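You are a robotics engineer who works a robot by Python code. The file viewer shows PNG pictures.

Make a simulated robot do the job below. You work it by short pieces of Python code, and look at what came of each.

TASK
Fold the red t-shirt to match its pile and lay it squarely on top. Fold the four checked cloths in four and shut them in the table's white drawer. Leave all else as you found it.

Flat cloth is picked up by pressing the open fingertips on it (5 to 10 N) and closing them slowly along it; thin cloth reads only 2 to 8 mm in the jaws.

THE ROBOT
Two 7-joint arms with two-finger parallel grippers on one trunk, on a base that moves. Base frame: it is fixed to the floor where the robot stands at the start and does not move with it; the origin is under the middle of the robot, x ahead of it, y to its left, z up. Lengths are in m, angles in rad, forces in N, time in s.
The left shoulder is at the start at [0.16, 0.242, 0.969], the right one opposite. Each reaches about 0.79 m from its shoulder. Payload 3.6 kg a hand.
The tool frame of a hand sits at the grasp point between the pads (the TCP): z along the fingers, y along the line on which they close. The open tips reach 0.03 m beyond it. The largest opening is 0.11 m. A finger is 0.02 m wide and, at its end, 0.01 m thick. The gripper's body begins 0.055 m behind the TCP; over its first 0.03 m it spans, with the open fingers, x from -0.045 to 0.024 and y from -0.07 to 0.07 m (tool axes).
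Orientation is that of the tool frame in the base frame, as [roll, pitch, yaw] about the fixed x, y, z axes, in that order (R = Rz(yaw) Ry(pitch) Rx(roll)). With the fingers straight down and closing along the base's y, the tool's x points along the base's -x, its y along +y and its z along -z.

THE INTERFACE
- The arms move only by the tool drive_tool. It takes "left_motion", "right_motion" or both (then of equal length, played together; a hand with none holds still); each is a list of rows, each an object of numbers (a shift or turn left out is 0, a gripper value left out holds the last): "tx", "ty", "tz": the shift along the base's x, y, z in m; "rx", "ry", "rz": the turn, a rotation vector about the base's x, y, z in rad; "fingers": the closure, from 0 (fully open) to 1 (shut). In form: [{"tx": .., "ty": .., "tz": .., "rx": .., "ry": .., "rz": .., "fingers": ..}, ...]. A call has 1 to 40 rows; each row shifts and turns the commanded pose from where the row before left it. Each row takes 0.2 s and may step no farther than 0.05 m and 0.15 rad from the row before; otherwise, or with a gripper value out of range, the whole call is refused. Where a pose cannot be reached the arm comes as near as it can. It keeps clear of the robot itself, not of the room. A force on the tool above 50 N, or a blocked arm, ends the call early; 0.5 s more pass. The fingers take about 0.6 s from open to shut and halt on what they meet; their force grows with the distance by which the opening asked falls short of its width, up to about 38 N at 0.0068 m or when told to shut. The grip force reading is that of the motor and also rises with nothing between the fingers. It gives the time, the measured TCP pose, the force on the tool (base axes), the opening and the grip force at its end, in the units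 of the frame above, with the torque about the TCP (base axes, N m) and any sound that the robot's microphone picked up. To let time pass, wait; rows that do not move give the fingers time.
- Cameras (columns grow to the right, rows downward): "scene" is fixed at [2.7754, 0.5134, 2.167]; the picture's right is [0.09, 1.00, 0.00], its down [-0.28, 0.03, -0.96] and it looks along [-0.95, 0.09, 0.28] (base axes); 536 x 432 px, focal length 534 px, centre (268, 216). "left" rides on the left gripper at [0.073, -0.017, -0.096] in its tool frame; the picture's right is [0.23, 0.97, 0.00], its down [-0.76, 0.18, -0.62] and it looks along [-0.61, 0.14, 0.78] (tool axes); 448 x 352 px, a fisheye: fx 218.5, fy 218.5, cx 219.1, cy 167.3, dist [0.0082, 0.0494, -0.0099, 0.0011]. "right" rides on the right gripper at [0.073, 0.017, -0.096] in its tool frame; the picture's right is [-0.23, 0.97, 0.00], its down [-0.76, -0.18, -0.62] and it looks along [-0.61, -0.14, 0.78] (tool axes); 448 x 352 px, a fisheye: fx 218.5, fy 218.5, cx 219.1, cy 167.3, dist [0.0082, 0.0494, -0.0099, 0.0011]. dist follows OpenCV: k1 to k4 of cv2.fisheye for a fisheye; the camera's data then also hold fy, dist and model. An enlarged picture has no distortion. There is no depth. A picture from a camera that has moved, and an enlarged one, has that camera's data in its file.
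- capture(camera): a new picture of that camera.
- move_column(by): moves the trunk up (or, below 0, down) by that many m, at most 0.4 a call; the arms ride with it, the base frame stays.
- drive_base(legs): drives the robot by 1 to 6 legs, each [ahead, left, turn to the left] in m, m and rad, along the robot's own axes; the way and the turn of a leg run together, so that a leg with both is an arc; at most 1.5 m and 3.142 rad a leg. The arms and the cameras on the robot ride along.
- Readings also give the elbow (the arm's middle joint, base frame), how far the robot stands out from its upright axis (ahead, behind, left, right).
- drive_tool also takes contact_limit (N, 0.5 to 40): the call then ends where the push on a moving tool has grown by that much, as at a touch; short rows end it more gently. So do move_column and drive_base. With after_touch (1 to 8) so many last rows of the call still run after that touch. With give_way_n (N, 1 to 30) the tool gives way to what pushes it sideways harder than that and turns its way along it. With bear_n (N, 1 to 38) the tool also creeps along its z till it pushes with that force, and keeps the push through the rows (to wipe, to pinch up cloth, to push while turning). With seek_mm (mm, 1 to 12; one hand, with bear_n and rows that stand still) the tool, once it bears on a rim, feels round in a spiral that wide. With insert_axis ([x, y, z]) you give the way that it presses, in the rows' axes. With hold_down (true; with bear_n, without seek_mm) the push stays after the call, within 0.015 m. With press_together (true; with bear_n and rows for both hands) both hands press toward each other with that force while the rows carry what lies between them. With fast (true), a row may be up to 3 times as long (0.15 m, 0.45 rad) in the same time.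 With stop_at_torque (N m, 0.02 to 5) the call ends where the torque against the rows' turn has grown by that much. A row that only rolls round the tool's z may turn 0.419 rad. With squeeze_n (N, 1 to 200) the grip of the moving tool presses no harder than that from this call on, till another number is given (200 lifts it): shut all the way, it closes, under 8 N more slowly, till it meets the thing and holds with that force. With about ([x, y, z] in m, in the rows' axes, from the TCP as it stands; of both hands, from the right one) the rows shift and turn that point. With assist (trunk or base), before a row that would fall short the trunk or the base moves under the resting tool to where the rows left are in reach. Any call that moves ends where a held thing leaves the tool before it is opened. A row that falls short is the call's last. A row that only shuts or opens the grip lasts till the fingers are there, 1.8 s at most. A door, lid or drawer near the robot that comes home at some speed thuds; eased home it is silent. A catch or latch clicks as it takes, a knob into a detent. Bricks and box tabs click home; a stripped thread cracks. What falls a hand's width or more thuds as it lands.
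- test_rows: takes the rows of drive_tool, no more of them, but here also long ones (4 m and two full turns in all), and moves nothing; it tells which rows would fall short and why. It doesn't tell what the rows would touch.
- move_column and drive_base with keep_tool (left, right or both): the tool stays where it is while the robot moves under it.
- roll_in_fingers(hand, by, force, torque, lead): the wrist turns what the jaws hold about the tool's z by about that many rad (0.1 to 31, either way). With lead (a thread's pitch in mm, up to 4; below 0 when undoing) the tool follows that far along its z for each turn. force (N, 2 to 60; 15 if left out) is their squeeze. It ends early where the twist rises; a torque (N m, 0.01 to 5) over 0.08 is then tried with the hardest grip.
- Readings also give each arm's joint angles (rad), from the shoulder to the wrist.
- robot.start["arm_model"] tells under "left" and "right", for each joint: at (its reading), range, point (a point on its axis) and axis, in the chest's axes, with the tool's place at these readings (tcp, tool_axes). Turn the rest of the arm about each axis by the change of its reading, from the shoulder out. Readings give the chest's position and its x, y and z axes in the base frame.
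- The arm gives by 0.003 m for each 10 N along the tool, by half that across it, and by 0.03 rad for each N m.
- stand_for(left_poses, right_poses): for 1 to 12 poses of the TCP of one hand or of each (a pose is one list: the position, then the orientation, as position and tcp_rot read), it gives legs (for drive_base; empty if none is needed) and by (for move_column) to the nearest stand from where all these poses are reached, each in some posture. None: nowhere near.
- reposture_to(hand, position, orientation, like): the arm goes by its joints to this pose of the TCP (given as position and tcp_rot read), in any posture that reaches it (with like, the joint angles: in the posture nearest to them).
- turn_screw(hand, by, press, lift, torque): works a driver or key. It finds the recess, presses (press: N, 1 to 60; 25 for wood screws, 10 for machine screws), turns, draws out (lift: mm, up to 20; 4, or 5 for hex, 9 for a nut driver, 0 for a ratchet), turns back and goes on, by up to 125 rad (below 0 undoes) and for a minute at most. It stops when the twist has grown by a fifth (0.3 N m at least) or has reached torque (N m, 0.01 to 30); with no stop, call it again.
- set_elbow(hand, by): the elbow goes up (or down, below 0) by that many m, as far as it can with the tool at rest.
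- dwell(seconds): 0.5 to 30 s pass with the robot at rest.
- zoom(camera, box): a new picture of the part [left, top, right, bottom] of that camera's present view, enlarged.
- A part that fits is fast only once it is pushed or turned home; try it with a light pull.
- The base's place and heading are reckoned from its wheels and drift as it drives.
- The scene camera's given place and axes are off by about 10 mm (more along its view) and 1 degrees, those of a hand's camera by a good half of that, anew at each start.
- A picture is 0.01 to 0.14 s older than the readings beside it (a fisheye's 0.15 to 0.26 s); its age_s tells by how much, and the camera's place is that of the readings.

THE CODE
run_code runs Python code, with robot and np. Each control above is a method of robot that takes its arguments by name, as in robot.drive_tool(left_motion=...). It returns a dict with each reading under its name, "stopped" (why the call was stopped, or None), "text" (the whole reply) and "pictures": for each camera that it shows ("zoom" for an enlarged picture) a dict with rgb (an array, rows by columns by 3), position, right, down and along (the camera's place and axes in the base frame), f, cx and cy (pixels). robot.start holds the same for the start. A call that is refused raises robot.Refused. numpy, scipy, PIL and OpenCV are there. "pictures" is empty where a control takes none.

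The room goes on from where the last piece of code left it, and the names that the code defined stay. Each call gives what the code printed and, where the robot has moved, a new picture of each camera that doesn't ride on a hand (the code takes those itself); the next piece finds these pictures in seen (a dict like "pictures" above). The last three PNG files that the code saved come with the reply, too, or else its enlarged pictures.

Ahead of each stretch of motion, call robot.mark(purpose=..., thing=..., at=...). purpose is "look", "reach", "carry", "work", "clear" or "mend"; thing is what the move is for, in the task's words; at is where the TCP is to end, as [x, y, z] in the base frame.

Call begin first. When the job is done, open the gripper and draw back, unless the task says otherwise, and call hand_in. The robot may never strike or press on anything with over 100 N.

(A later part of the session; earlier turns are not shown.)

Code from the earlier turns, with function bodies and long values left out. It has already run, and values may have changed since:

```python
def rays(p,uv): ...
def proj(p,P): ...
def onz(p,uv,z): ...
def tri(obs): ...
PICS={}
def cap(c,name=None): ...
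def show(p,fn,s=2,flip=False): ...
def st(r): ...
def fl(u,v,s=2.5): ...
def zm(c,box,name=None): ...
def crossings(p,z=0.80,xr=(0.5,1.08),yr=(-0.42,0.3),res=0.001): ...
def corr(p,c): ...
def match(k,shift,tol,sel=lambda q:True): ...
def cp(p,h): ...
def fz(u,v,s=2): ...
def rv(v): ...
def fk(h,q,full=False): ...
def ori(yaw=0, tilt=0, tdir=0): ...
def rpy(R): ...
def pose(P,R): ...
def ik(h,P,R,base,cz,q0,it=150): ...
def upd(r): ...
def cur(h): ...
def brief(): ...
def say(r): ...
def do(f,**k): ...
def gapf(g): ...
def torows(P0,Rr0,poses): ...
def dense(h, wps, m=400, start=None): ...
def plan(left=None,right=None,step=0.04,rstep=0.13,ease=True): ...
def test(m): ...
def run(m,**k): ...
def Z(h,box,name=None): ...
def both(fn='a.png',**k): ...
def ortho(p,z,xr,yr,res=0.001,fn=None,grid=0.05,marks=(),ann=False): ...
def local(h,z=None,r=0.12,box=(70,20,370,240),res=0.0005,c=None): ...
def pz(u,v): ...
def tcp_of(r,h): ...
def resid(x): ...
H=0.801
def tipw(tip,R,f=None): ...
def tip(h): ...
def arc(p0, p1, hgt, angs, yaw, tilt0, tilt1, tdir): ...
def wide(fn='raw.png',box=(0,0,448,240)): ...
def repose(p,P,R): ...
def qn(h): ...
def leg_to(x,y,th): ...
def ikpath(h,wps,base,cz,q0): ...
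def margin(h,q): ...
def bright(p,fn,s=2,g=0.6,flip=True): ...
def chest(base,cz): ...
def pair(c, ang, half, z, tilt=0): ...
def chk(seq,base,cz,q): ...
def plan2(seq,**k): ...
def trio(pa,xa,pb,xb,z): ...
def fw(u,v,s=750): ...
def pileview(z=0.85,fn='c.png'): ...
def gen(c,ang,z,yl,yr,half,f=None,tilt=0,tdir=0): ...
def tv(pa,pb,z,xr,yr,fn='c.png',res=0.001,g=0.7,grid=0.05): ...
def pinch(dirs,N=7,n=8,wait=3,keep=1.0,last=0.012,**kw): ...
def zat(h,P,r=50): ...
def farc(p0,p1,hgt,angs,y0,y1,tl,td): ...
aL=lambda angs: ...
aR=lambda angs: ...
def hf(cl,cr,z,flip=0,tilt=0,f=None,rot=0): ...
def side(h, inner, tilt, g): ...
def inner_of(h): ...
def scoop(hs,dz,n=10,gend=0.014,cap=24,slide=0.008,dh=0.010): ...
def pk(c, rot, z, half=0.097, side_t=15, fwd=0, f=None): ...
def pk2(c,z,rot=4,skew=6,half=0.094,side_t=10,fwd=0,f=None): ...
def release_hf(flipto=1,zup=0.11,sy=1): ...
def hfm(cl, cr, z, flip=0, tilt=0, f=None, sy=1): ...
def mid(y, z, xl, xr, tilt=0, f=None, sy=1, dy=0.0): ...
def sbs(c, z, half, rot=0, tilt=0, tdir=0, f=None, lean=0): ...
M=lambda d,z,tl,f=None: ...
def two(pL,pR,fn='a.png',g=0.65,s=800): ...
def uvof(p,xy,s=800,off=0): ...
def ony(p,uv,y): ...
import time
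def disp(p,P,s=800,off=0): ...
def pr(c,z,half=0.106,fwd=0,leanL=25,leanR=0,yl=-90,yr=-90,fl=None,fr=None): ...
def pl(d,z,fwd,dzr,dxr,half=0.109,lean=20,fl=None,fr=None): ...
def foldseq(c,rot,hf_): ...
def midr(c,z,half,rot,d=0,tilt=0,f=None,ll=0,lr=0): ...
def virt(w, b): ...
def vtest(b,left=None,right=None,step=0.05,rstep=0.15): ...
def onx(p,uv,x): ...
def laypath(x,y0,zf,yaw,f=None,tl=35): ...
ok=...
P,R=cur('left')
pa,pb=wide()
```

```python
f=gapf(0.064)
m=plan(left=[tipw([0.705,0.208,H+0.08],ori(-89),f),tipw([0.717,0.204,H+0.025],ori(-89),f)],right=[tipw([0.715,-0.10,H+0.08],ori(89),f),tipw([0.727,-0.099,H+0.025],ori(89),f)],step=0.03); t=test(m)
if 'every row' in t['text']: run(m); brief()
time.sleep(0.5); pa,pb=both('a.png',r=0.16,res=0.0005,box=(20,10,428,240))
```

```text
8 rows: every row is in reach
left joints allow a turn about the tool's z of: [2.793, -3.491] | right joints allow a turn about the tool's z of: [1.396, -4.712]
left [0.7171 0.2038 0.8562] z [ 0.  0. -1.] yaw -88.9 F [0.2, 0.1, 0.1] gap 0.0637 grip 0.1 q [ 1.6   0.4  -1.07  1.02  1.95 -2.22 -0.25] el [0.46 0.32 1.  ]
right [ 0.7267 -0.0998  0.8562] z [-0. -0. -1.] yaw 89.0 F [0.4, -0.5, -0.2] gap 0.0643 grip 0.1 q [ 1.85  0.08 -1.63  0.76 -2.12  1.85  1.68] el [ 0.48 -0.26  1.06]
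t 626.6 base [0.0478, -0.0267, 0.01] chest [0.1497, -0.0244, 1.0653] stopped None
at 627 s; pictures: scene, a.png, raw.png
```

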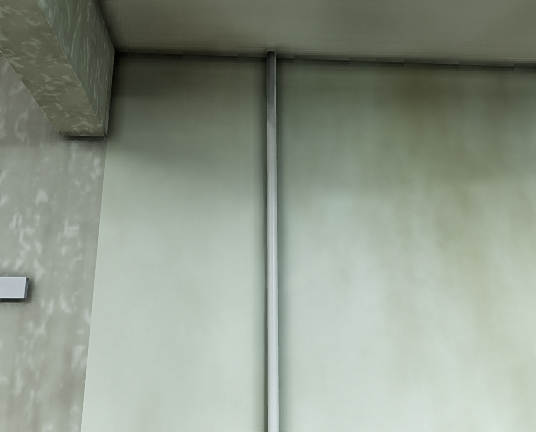

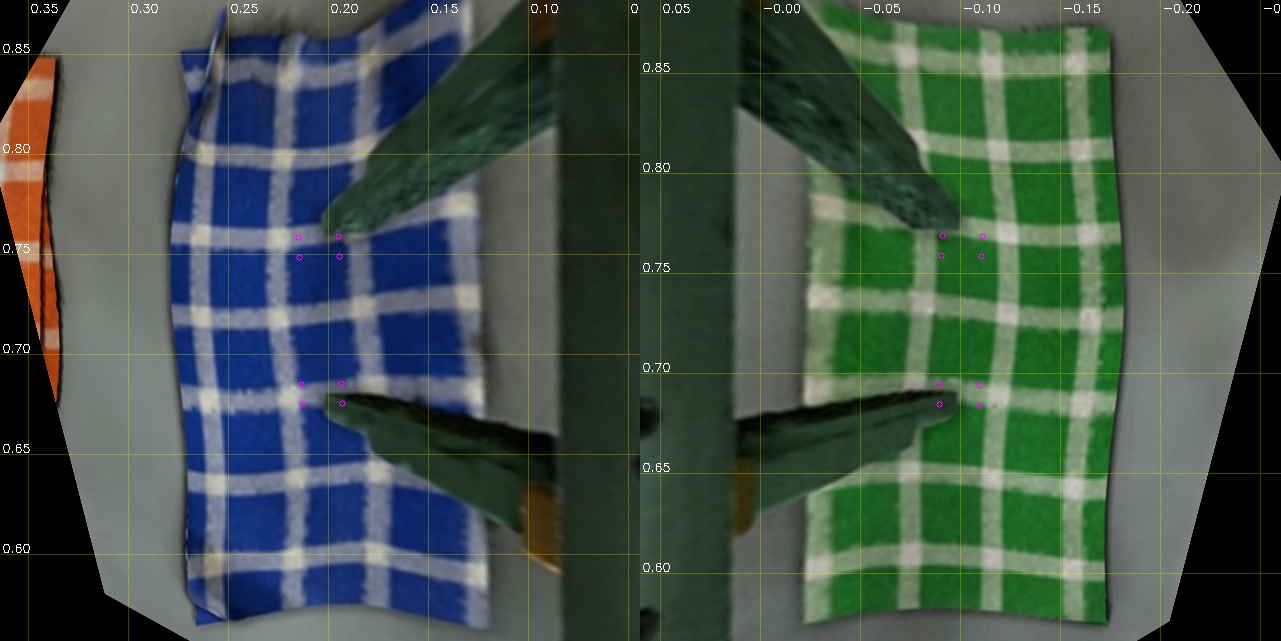

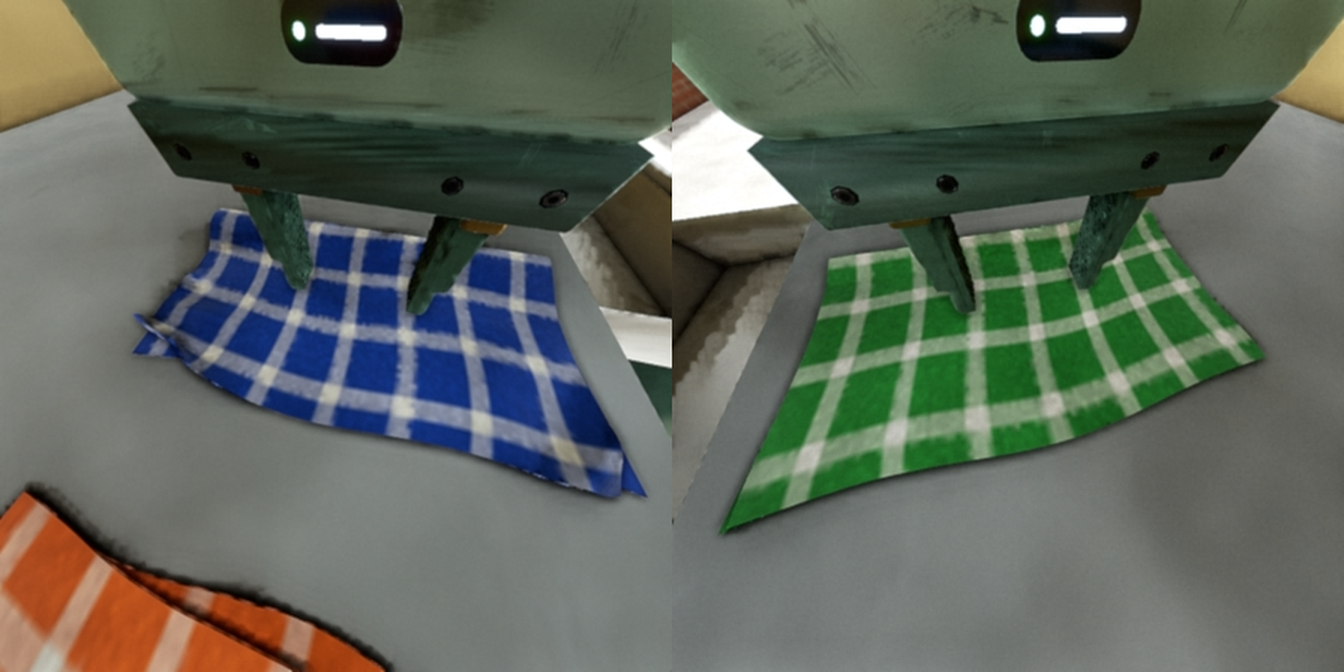

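```python
run(plan(left=[tipw([0.715,0.204,H+0.007],ori(-89))],right=[tipw([0.725,-0.099,H+0.008],ori(89))],step=0.012))
r=pinch({'left':None,'right':None},N=7,n=10,wait=2); brief()
time.sleep(0.5); pa,pb=both('a.png',r=0.16,res=0.0005,box=(20,10,428,240))
```

```text
left joints allow a turn about the tool's z of: [2.793, -3.491] | right joints allow a turn about the tool's z of: [1.396, -4.712]
left joints allow a turn about the tool's z of: [2.793, -3.491] | right joints allow a turn about the tool's z of: [1.396, -4.712]
left [0.7146 0.2033 0.8344] z [ 0.01 -0.   -1.  ] yaw -89.4 F [1.5, 0.5, 8.0] gap 0.0067 grip 5.6 q [ 1.55  0.4  -1.06  1.04  1.89 -2.17 -0.3 ] el [0.45 0.32 0.99]
right [ 0.7249 -0.0985  0.8362] z [ 0. -0. -1.] yaw 88.8 F [0.0, -0.6, 6.0] gap 0.0035 grip 37.7 q [ 1.81  0.08 -1.63  0.75 -2.12  1.81  1.71] el [ 0.48 -0.26  1.05]
t 637.4 base [0.0478, -0.0267, 0.01] chest [0.1483, -0.0246, 1.0656] stopped None
at 637 s; pictures: scene, a.png, raw.png
```

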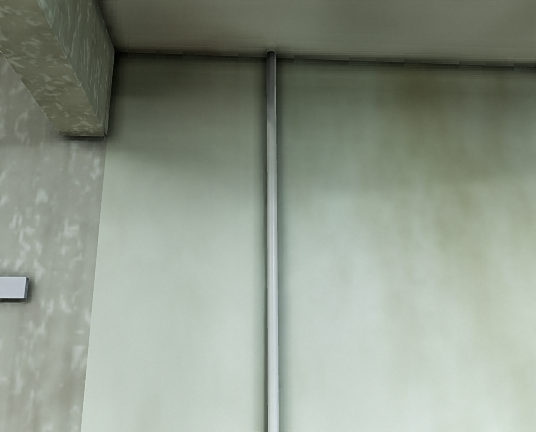

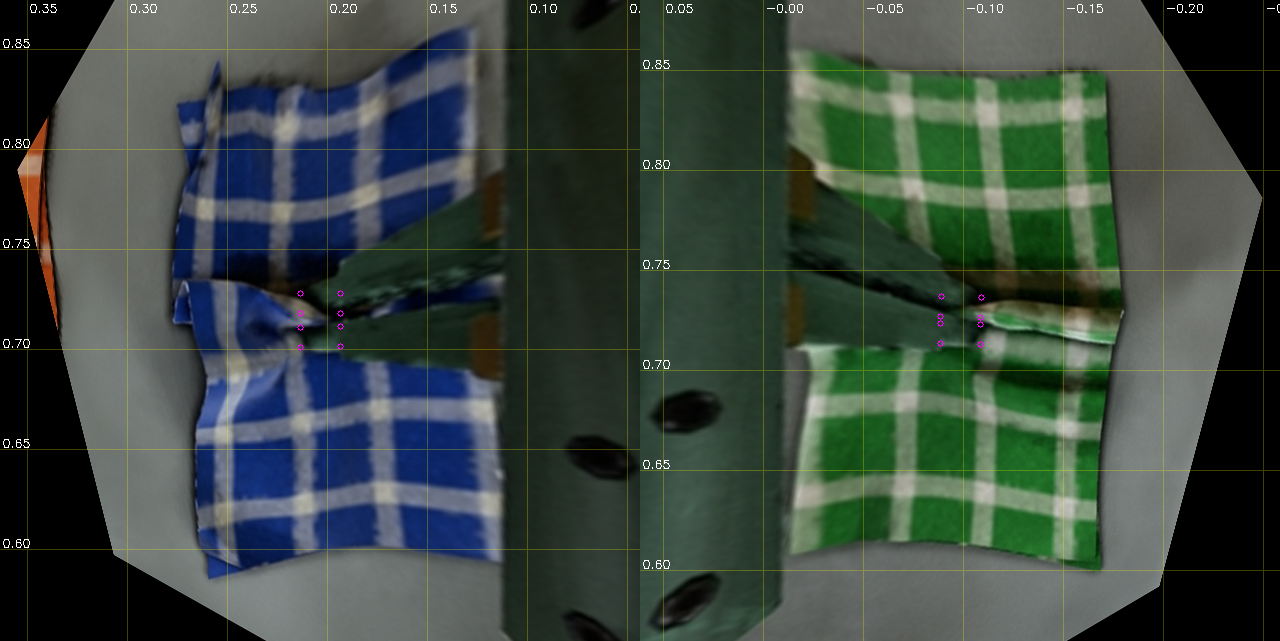

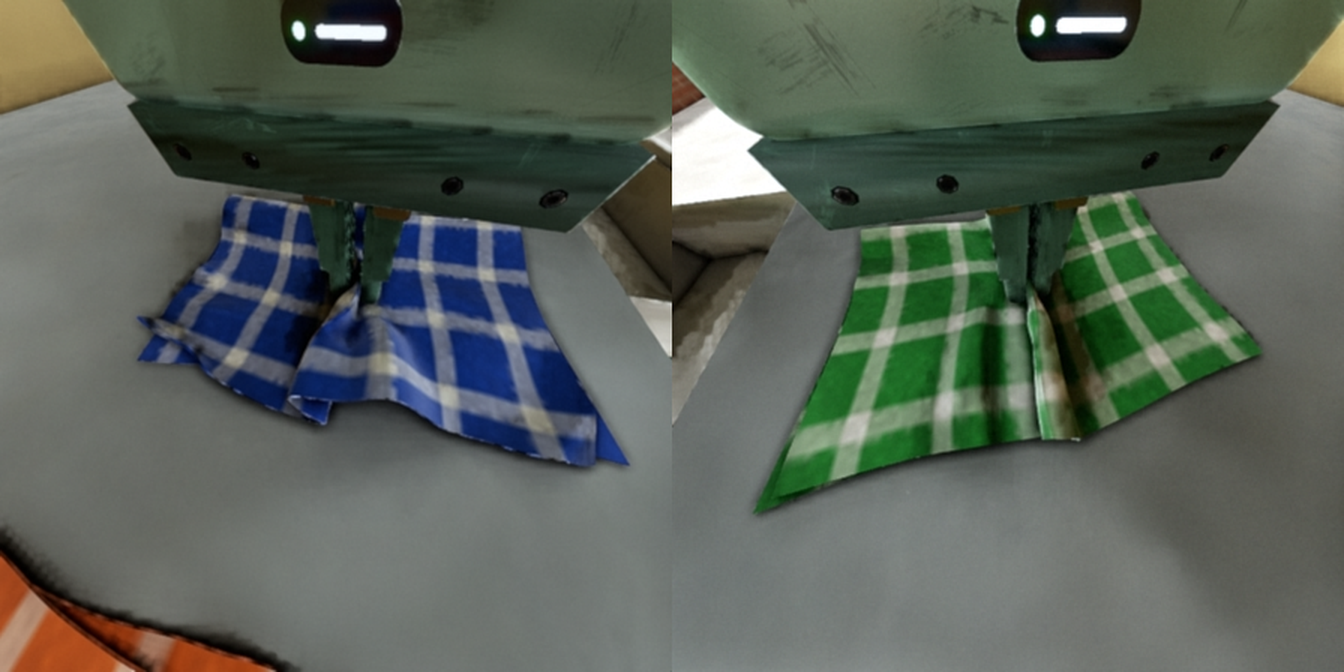

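```python
print(r['text'][:900])
r=do('drive_tool',left_motion=[dict(fingers=1.0)]); brief()
```

```text
time: 637.4
left_position: [0.7146, 0.2033, 0.8344]
left_tcp_rot: [3.136, 0.002, 1.581]
left_ft_force: [1.5, 0.5, 8.0]
left_mean force: [0.01, 0.15, 6.69]
left_torque: [0.03, -0.05, -0.01]
left_finger_gap: 0.0067
left_grip_force: 5.6
left_joint angles: [1.552, 0.403, -1.063, 1.037, 1.887, -2.166, -0.295]
left_elbow: [0.4522, 0.3201, 0.9859]
right_position: [0.7249, -0.0985, 0.8362]
right_tcp_rot: [-3.14, -0.002, -1.592]
right_ft_force: [0.0, -0.6, 6.0]
right_mean force: [0.18, -0.61, 6.53]
right_torque: [0.05, 0.06, 0.03]
right_finger_gap: 0.0035
right_grip_force: 37.7
right_joint angles: [1.812, 0.079, -1.628, 0.75, -2.124, 1.813, 1.709]
right_elbow: [0.484, -0.2569, 1.0462]
left joints allow a turn about the tool's z of: [2.793, -3.491]
right joints allow a turn about the tool's z of: [1.396, -4.712]
trunk travel left (down, up): [-0.179, 0.584]
robot x, y, heading: [0.0478, -0.0267, 0
left joints allow a turn about the tool's z of: [2.793, -3.491]
left [0.7146 0.2033 0.8344] z [ 0.01 -0.   -1.  ] yaw -89.4 F [1.1, 0.6, 7.9] gap 0.0067 grip 5.7 q [ 1.55  0.4  -1.06  1.04  1.89 -2.16 -0.3 ] el [0.45 0.32 0.99]
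right [ 0.7249 -0.0985  0.8362] z [ 0. -0. -1.] yaw 88.8 F [0.1, -0.5, 6.4] gap 0.0035 grip 38.1 q [ 1.81  0.08 -1.63  0.75 -2.12  1.81  1.71] el [ 0.48 -0.26  1.05]
t 637.6 base [0.0479, -0.0267, 0.01] chest [0.1483, -0.0246, 1.0656] stopped None
at 638 s; pictures: scene
```

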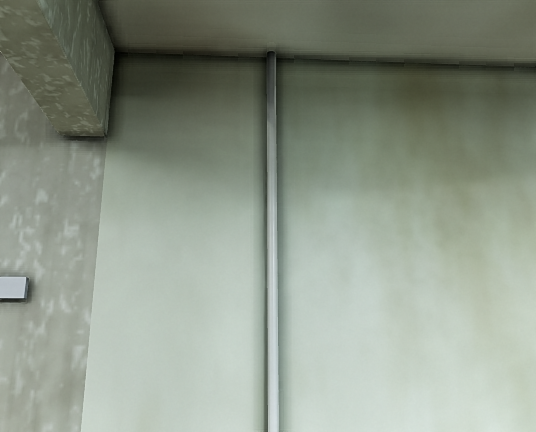

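```python
r=do('drive_tool',left_motion=[dict(fingers=1.0),{},{}],squeeze_n=200); brief(); print(r['text'][-400:])
pL=zat('left',tip('left')+[0,0.01,0.015],r=45); bright(pL,'a.png',s=1.8)
```

```text
left joints allow a turn about the tool's z of: [2.793, -3.491]
left [0.7146 0.2033 0.8344] z [ 0.01 -0.   -1.  ] yaw -89.4 F [1.1, 0.5, 8.0] gap 0.0067 grip 5.5 q [ 1.55  0.4  -1.06  1.04  1.89 -2.16 -0.29] el [0.45 0.32 0.99]
right [ 0.7249 -0.0985  0.8362] z [ 0. -0. -1.] yaw 88.8 F [0.1, -0.5, 6.7] gap 0.0035 grip 37.8 q [ 1.81  0.08 -1.63  0.75 -2.12  1.81  1.71] el [ 0.48 -0.26  1.05]
t 638.3 base [0.0478, -0.0267, 0.01] chest [0.1483, -0.0246, 1.0656] stopped None
9, -1.628, 0.75, -2.124, 1.813, 1.709]
right_elbow: [0.484, -0.2569, 1.0462]
left joints allow a turn about the tool's z of: [2.793, -3.491]
trunk travel left (down, up): [-0.179, 0.584]
robot x, y, heading: [0.0478, -0.0267, 0.01]
stands out: [0.73, 0.31, 0.42, 0.3]
chest position: [0.1483, -0.0246, 1.0656]
chest axes: [[0.961, 0.0123, -0.2764], [-0.0128, 0.9999, 0.0001], [0.2764, 0.0034, 0.961]]
at 638 s; pictures: scene, a.png
```

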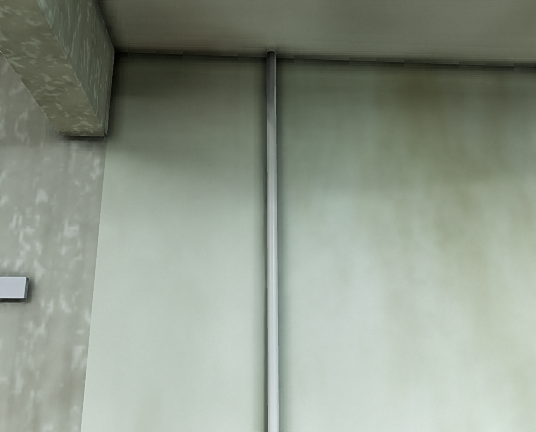

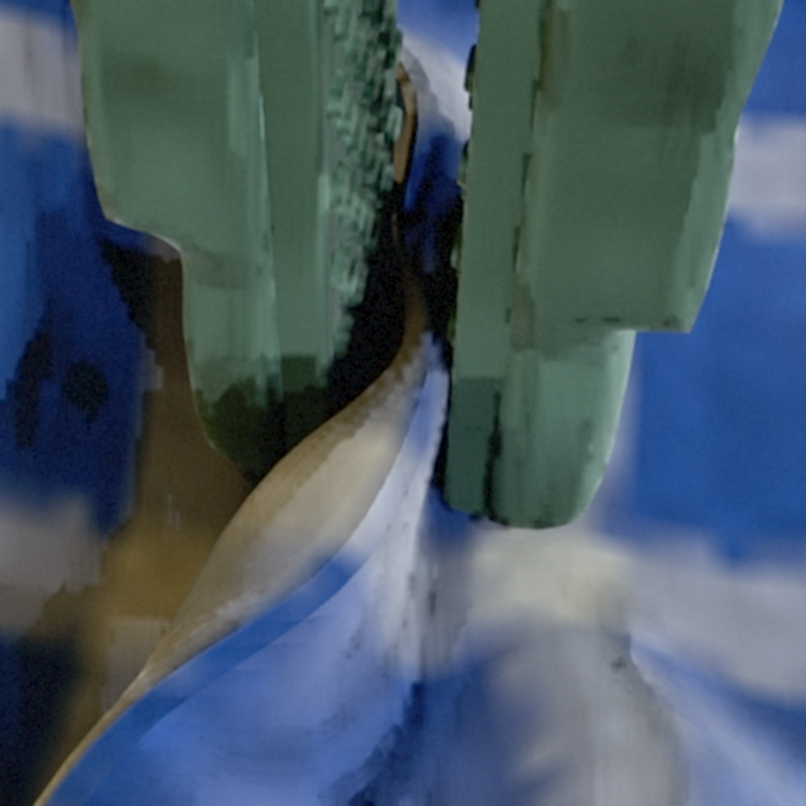

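```python
r=do('drive_tool',left_motion=[dict(fingers=gapf(0.012)),dict(fingers=1.0),{}]); brief()
```

```text
left joints allow a turn about the tool's z of: [2.793, -3.491]
left [0.715  0.2034 0.8354] z [ 0.  0. -1.] yaw -89.0 F [0.4, 0.3, 3.0] gap 0.0037 grip 13.6 q [ 1.56  0.4  -1.06  1.02  1.89 -2.17 -0.29] el [0.45 0.32 0.99]
right [ 0.725  -0.0985  0.8362] z [-0. -0. -1.] yaw 88.8 F [-0.7, -0.9, 7.4] gap 0.0035 grip 37.4 q [ 1.81  0.08 -1.63  0.75 -2.12  1.82  1.71] el [ 0.48 -0.26  1.05]
t 650.3 base [0.0478, -0.0267, 0.01] chest [0.1486, -0.0246, 1.0656] stopped None
at 650 s; pictures: scene
```

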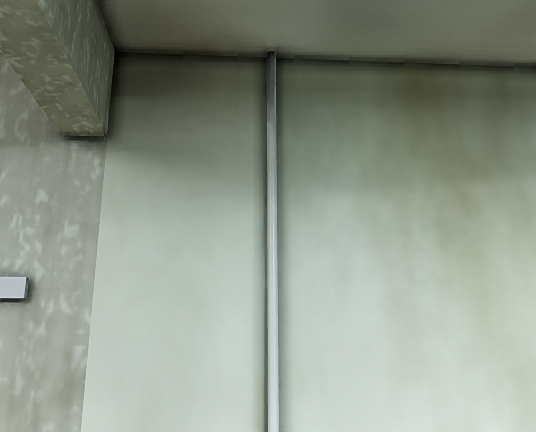

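```python
print(r['text'][:600])
robot.mark(purpose='work',thing='green and blue checked cloths, second fold',at=[0.70,0.05,H+0.18])
m=plan(left=[tipw([0.715,0.204,H+0.07],ori(-89)),tipw([0.705,0.20,H+0.145],ori(-89))],right=[tipw([0.725,-0.099,H+0.07],ori(89)),tipw([0.712,-0.103,H+0.145],ori(89))],step=0.022); t=test(m)
if 'every row' in t['text']: run(m); brief()
time.sleep(1.5); pa,pb=wide()
pL=zat('left',tip('left')+[0,0.0,-0.05],r=60); pR=zat('right',tip('right')+[0,0.0,-0.05],r=60); two(pL,pR,s=700)
```

```text
time: 650.3
left_position: [0.715, 0.2034, 0.8354]
left_tcp_rot: [-3.142, 0.0, 1.589]
left_ft_force: [0.4, 0.3, 3.0]
left_mean force: [0.39, 0.06, 0.96]
left_torque: [-0.01, 0.02, -0.01]
left_finger_gap: 0.0037
left_grip_force: 13.6
left_joint angles: [1.559, 0.398, -1.065, 1.025, 1.894, -2.173, -0.288]
left_elbow: [0.4519, 0.319, 0.9879]
right_position: [0.725, -0.0985, 0.8362]
right_tcp_rot: [3.141, -0.002, -1.592]
right_ft_force: [-0.7, -0.9, 7.4]
right_mean force: [-0.73, -1.1, 7.37]
right_torque: [0.07, 0.07, 0.03]
right_finger_gap: 0.0035
right_grip_force: 37.4
right_joint angles: [1.812
8 rows: every row is in reach
left joints allow a turn about the tool's z of: [3.142, -3.665] | right joints allow a turn about the tool's z of: [1.396, -4.538]
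left [0.7058 0.2007 0.971 ] z [-0. -0. -1.] yaw -89.0 F [0.5, 0.1, -0.2] gap 0.0037 grip 13.1 q [ 1.85  0.42 -1.17  1.04  2.32 -2.47 -0.02] el [0.46 0.32 1.07]
right [ 0.7125 -0.1034  0.9714] z [-0.  0. -1.] yaw 89.1 F [0.1, -0.2, -0.4] gap 0.0035 grip 38.6 q [ 2.07  0.12 -1.66  0.82 -2.07  2.06  1.61] el [ 0.48 -0.27  1.13]
t 653.2 base [0.0478, -0.0267, 0.01] chest [0.1496, -0.0245, 1.0653] stopped None
at 654 s; pictures: scene, raw.png, a.png
```

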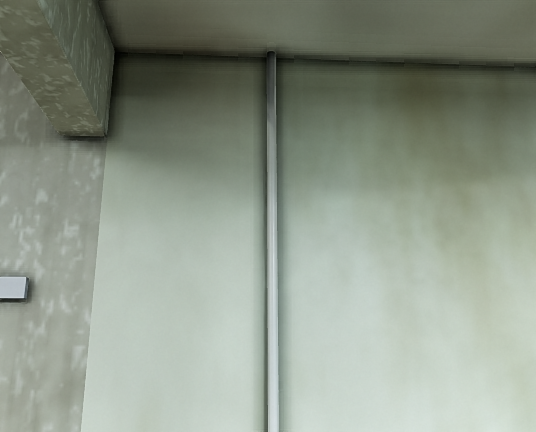

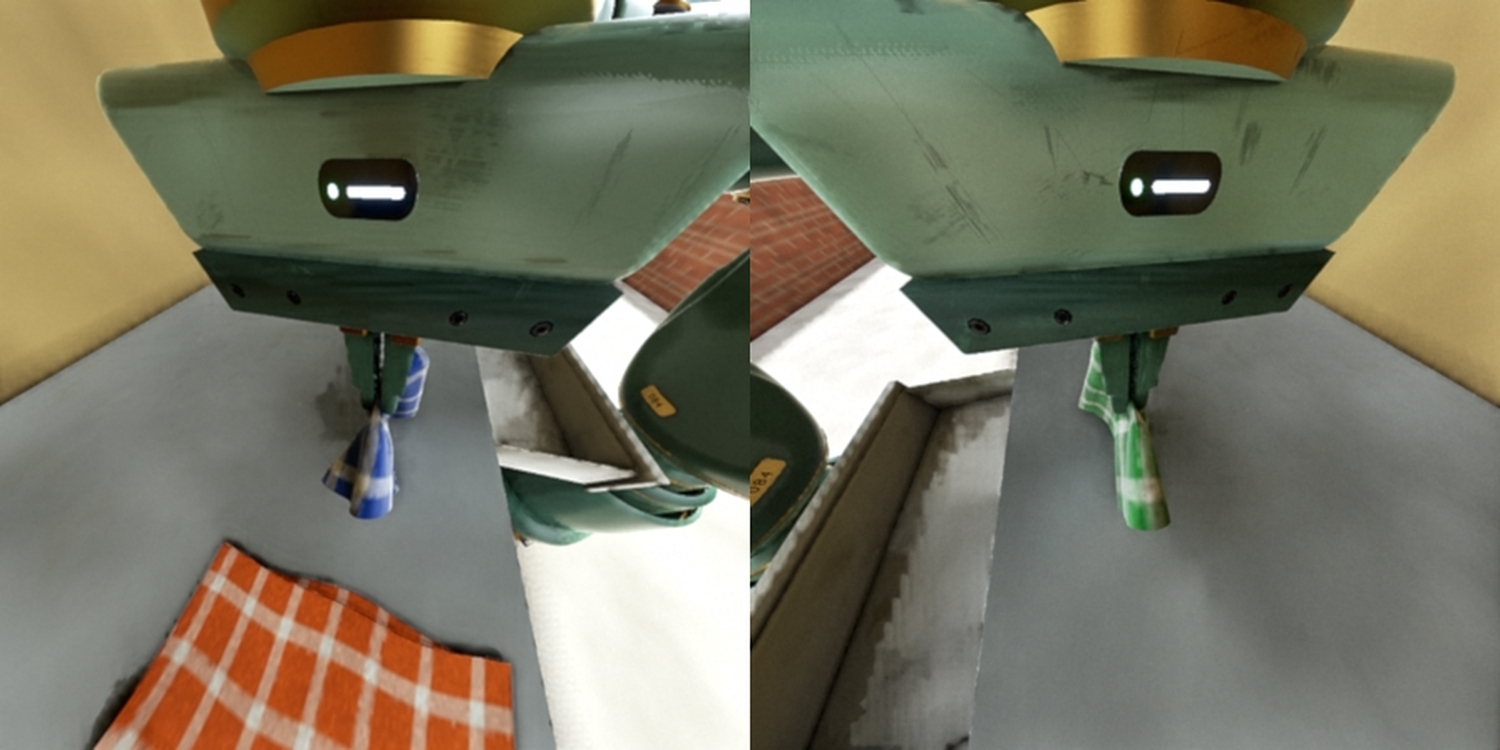

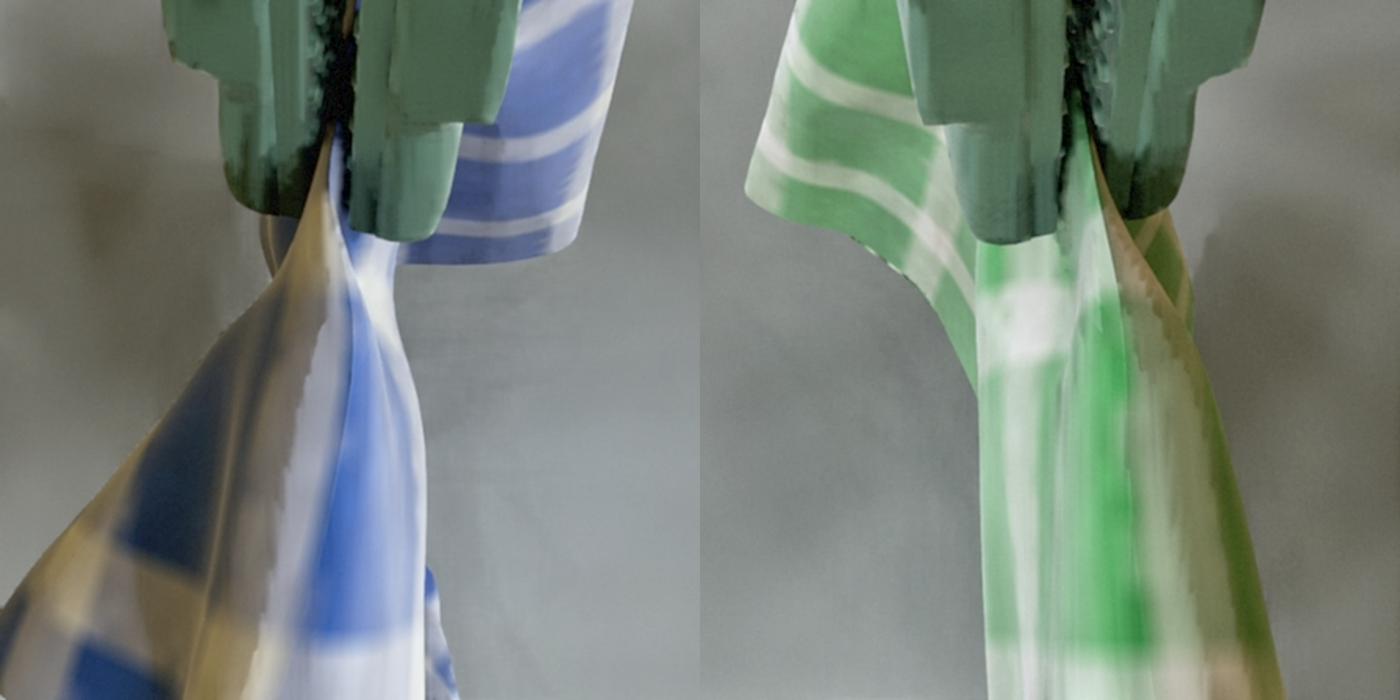

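```python
tv(pa,pb,0.76,(0.25,0.62),(-0.42,0.24),'c.png',res=0.0007,g=0.8)
ZF=0.68; XC=0.435
def lay1(x,y0,zf,yaw,s,tl=34,f=None):
    return [tipw([x,y0+s*d,zf+z],ori(yaw,t_,-90*s),f) for d,z,t_ in((0,0.135,0),(0.035,0.112,8),(0.08,0.08,18),(0.118,0.045,27),(0.142,0.017,tl))]
def rel1(x,y0,zf,yaw,s,tl=34):
    f=gapf(0.028)
    return [tipw([x,y0+s*d,zf+z],ori(yaw,t_,-90*s),f_) for d,z,t_,f_ in((0.139,0.023,tl,f),(0.158,0.028,tl-2,f),(0.183,0.05,24,f),(0.17,0.2,8,gapf(0.045)))]
carR=[tipw([0.58,-0.20,H+0.15],ori(135)),tipw([XC+0.01,-0.275,H+0.12],ori(178)),tipw([XC,-0.285,ZF+0.17],ori(180))]
carL=[tipw([0.58,0.16,H+0.15],ori(-45)),tipw([XC+0.01,0.085,H+0.12],ori(-2)),tipw([XC,0.088,ZF+0.17],ori(0))]
test(plan(right=carR+lay1(XC,-0.287,ZF,180,1)+rel1(XC,-0.287,ZF,180,1)))
test(plan(left=carL+lay1(XC,0.09,ZF,0,-1)+rel1(XC,0.09,ZF,0,-1),right=[tipw([0.6,-0.35,H+0.2],ori(135))]*12))
test(plan(left=[tipw([0.58,0.16,H+0.15],ori(-135)),tipw([XC+0.01,0.085,H+0.12],ori(-178)),tipw([XC,0.088,ZF+0.17],ori(180))]+lay1(XC,0.09,ZF,180,-1)+rel1(XC,0.09,ZF,180,-1),right=[tipw([0.6,-0.35,H+0.2],ori(135))]*12))
```

```text
28 rows: every row is in reach
30 rows: every row is in reach
30 rows: every row is in reach
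at 654 s; pictures: scene, c.png
```

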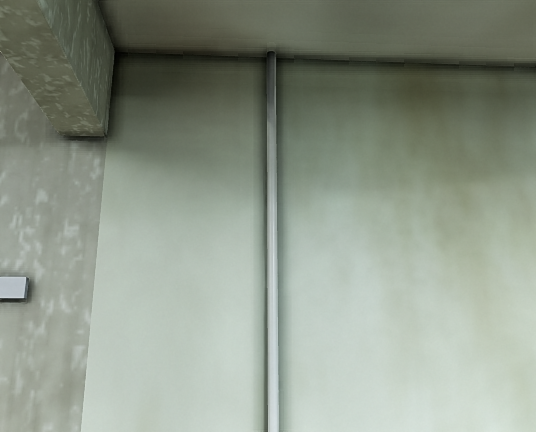

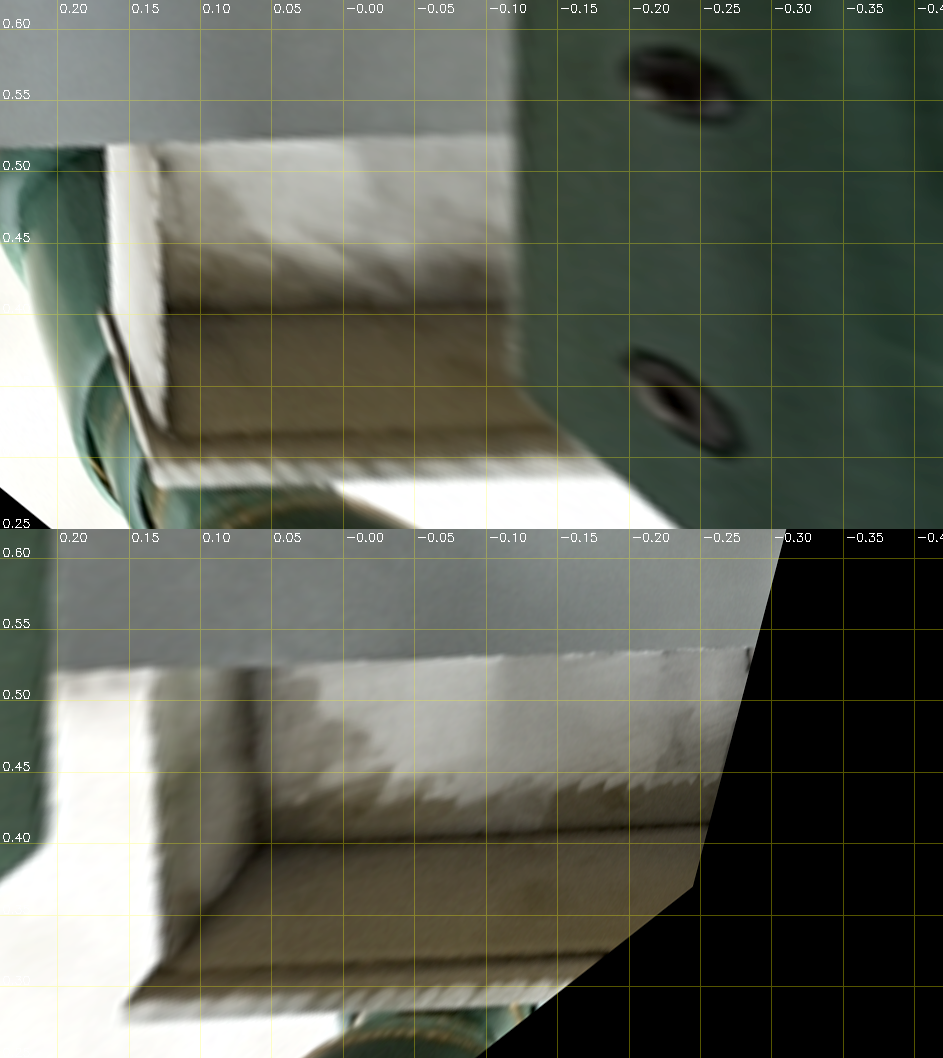

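```python
ZF=0.678
robot.mark(purpose='carry',thing='green checked cloth, into the drawer',at=[XC,-0.13,ZF+0.04])
carR=[tipw([0.58,-0.20,H+0.15],ori(135)),tipw([XC+0.012,-0.27,H+0.125],ori(178)),tipw([XC+0.003,-0.28,ZF+0.17],ori(181))]
carL=[tipw([0.62,0.19,H+0.15],ori(-60)),tipw([0.52,0.165,H+0.15],ori(-25)),tipw([XC+0.01,0.15,H+0.15],ori(0))]
m=plan(left=carL,right=carR,step=0.03,rstep=0.12); t=test(m)
if 'every row' in t['text']: run(m); brief()
time.sleep(1.5); pa,pb=wide()
pL=zat('left',tip('right')+[0,0.0,-0.06],r=60); pR=zat('right',tip('right')+[0,0.0,-0.05],r=90); two(pL,pR,s=700)
```

```text
18 rows: every row is in reach
left joints allow a turn about the tool's z of: [5.585, -1.571] | right joints allow a turn about the tool's z of: [2.443, -3.665]
left [0.4438 0.1501 0.9812] z [-0.  0. -1.] yaw -0.2 F [0.5, 0.2, -0.4] gap 0.0035 grip 13.1 q [ 2.32  0.83 -1.67  2.27  2.58 -1.9   2.02] el [0.37 0.43 1.16]
right [ 0.4379 -0.2801  0.8789] z [-0.  0. -1.] yaw -178.9 F [0.0, -0.9, -0.4] gap 0.0035 grip 38.6 q [ 2.05  1.19 -1.76  2.42 -2.1   1.83  0.64] el [ 0.32 -0.54  1.08]
t 658.5 base [0.0478, -0.0267, 0.01] chest [0.1492, -0.0247, 1.0656] stopped None
at 660 s; pictures: scene, raw.png, a.png
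```

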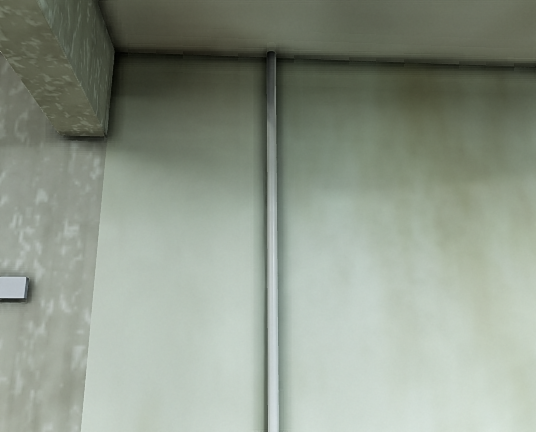

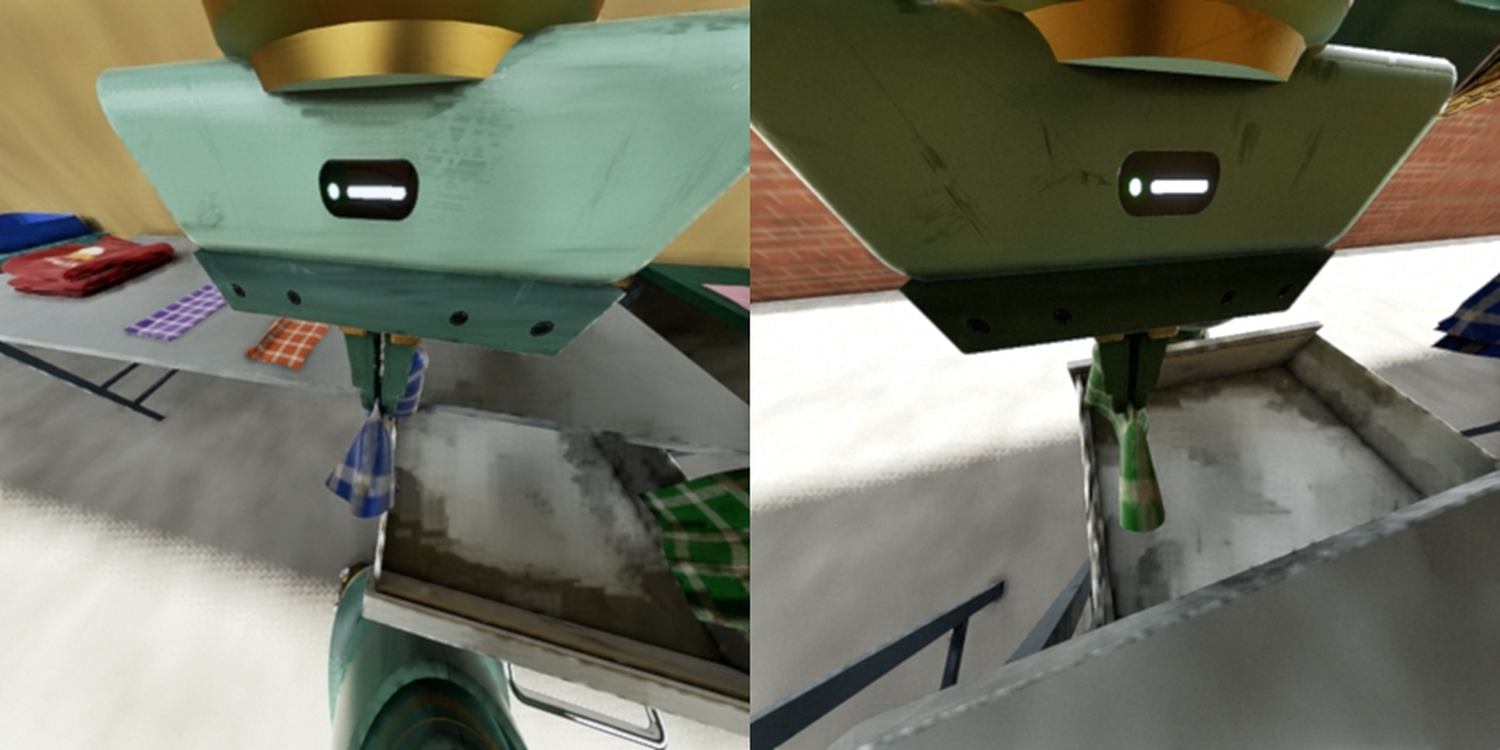

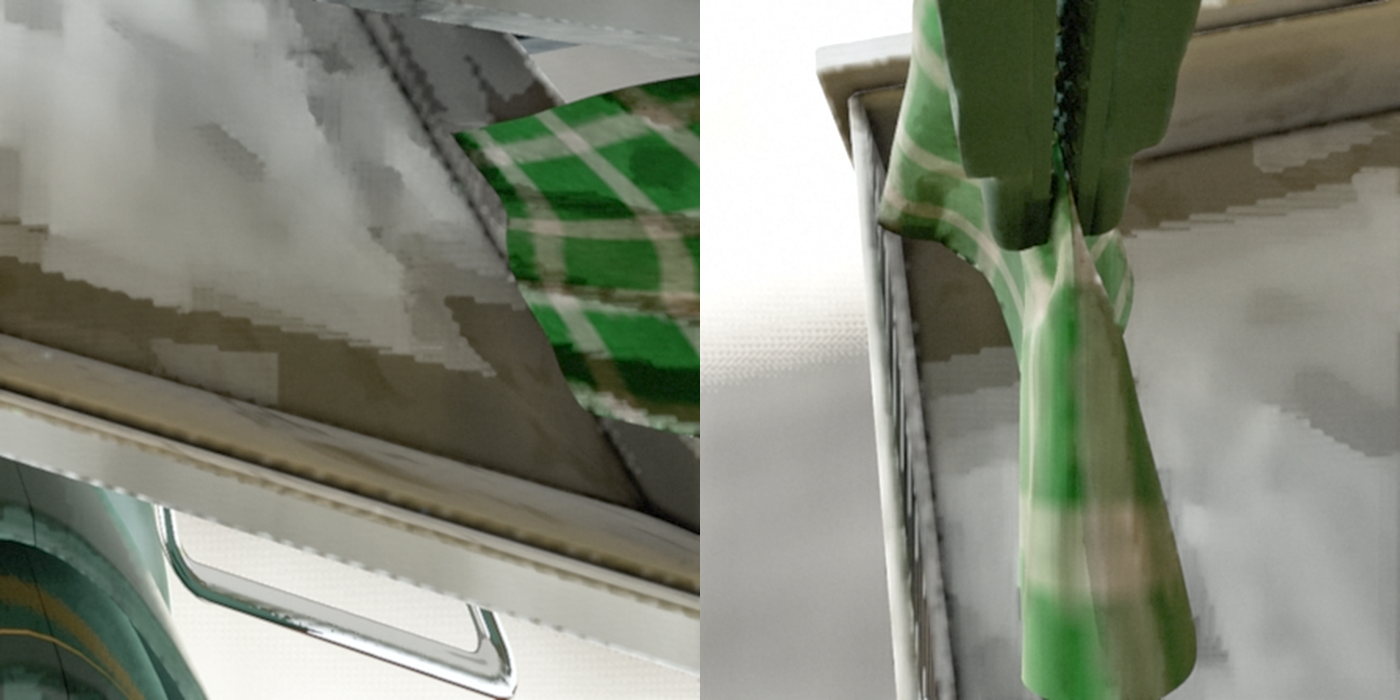

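```python
print([ony(pL,uvof(pL,xy,s=700),-0.275).round(3) for xy in[(458,135),(508,260),(585,410)]])
XR=XC+0.003; y0=-0.281
m=plan(right=lay1(XR,y0,ZF,181,1),step=0.02,rstep=0.09); t=test(m)
if 'every row' in t['text']: run(m); brief()
time.sleep(1); pa,pb=wide()
tv(pa,pb,ZF+0.005,(0.29,0.58),(-0.36,0.0),'c.png',res=0.0005,g=0.6)
```

```text
[array([ 0.493, -0.275,  0.724]), array([ 0.425, -0.275,  0.711]), array([ 0.363, -0.275,  0.707])]
13 rows: every row is in reach
right joints allow a turn about the tool's z of: [2.094, -4.363]
left [0.4444 0.1502 0.9806] z [-0.  0. -1.] yaw -0.4 F [0.3, 0.2, 0.0] gap 0.0035 grip 12.9 q [ 2.32  0.82 -1.67  2.26  2.59 -1.9   2.01] el [0.37 0.43 1.16]
right [ 0.438  -0.1216  0.7197] z [-0.   -0.56 -0.83] yaw -178.9 F [0.8, -0.5, -0.1] gap 0.0034 grip 38.2 q [ 1.74  0.1  -2.07  1.85 -2.4   2.09  1.09] el [ 0.48 -0.27  1.01]
t 662.6 base [0.0478, -0.0267, 0.01] chest [0.1495, -0.0243, 1.0652] stopped None
at 663 s; pictures: scene, raw.png, c.png
```

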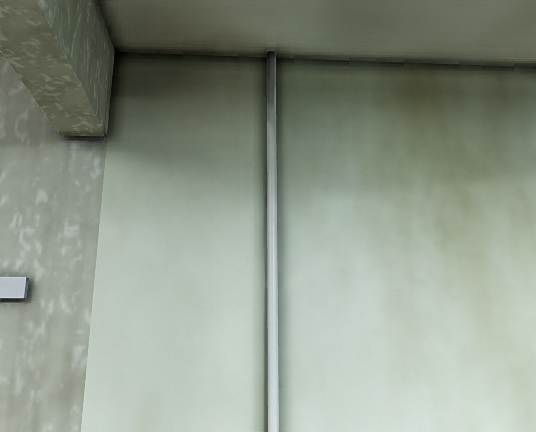

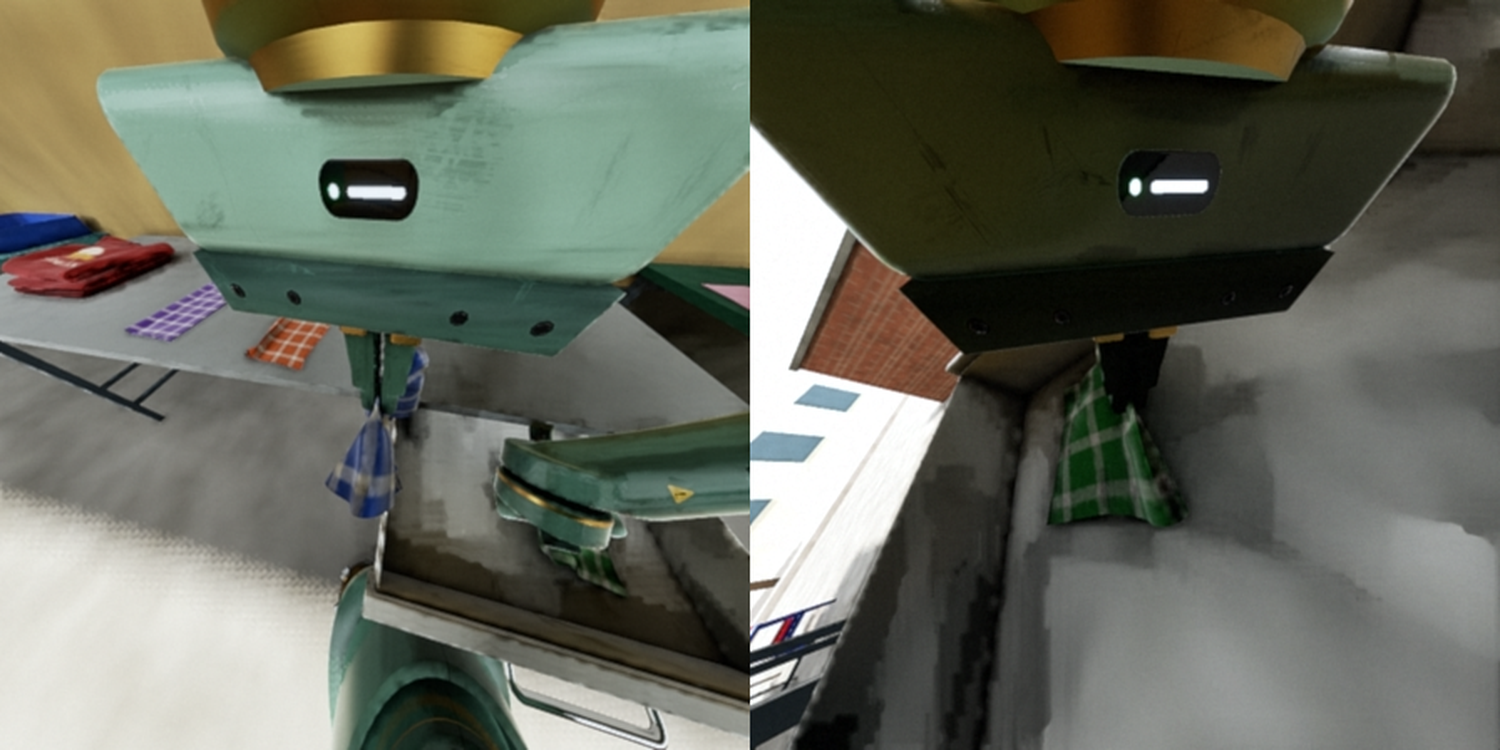

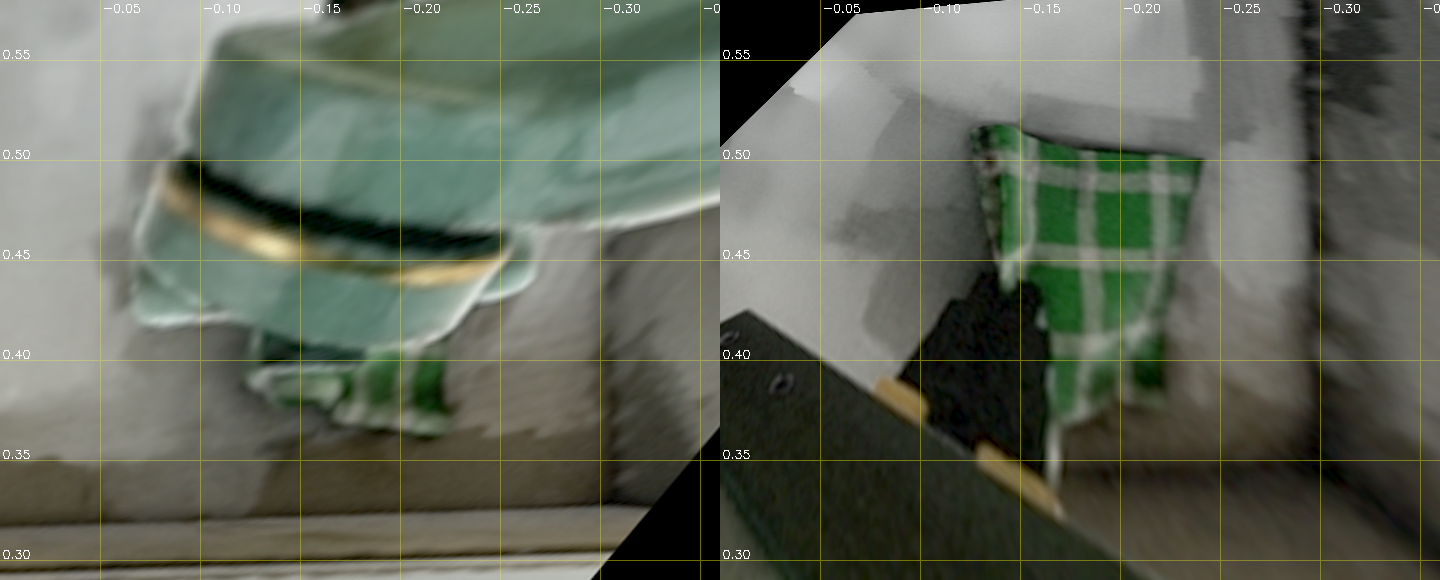

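```python
ZF=0.671
run(plan(right=[tipw([XR,y0+0.147,ZF+0.016],ori(181,38,-90))],step=0.008,rstep=0.05))
robot.mark(purpose='clear',thing='green checked cloth',at=[0.50,-0.30,1.0])
w=rel1(XR,y0+0.005,ZF,181,1,tl=38); w[-1]=tipw([XR+0.005,-0.13,ZF+0.17],ori(178,12,-90),gapf(0.045))
w+=[tipw([0.47,-0.30,0.94],ori(140,0,0),gapf(0.06))]
m=plan(right=w[:3],step=0.014,rstep=0.1); t=test(plan(right=w))
if 'every row' in t['text']:
    do('drive_tool',right_motion=[dict(fingers=gapf(0.012),tz=0.002),dict(fingers=gapf(0.028),tz=0.004,ty=-0.003)])
    run(plan(right=w[1:],step=0.028,rstep=0.12)); brief()
time.sleep(1); pa,pb=wide()
pa=zat('left',[0.44,-0.19,ZF],r=55); pb=zat('right',[0.44,-0.19,ZF],r=70)
tv(pa,pb,ZF+0.005,(0.30,0.58),(-0.34,-0.04),'c.png',res=0.0004,g=0.6)
```

```text
right joints allow a turn about the tool's z of: [2.269, -4.363]
13 rows: every row is in reach
right joints allow a turn about the tool's z of: [2.269, -4.189]
right joints allow a turn about the tool's z of: [2.269, -4.014]
left [0.4444 0.1501 0.9805] z [-0.  0. -1.] yaw -0.4 F [0.5, -0.1, -0.1] gap 0.0035 grip 12.6 q [ 2.32  0.83 -1.67  2.26  2.59 -1.9   2.01] el [0.37 0.43 1.16]
right [ 0.4693 -0.3006  0.9698] z [-0.01 -0.   -1.  ] yaw 140.1 F [0.4, -0.2, -0.2] gap 0.0595 grip 0.0 q [ 2.1   1.17 -1.49  2.23 -2.07  2.19  1.03] el [ 0.32 -0.54  1.1 ]
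t 668.3 base [0.0478, -0.0267, 0.01] chest [0.1495, -0.0245, 1.0652] stopped None
at 669 s; pictures: scene, raw.png, c.png
```

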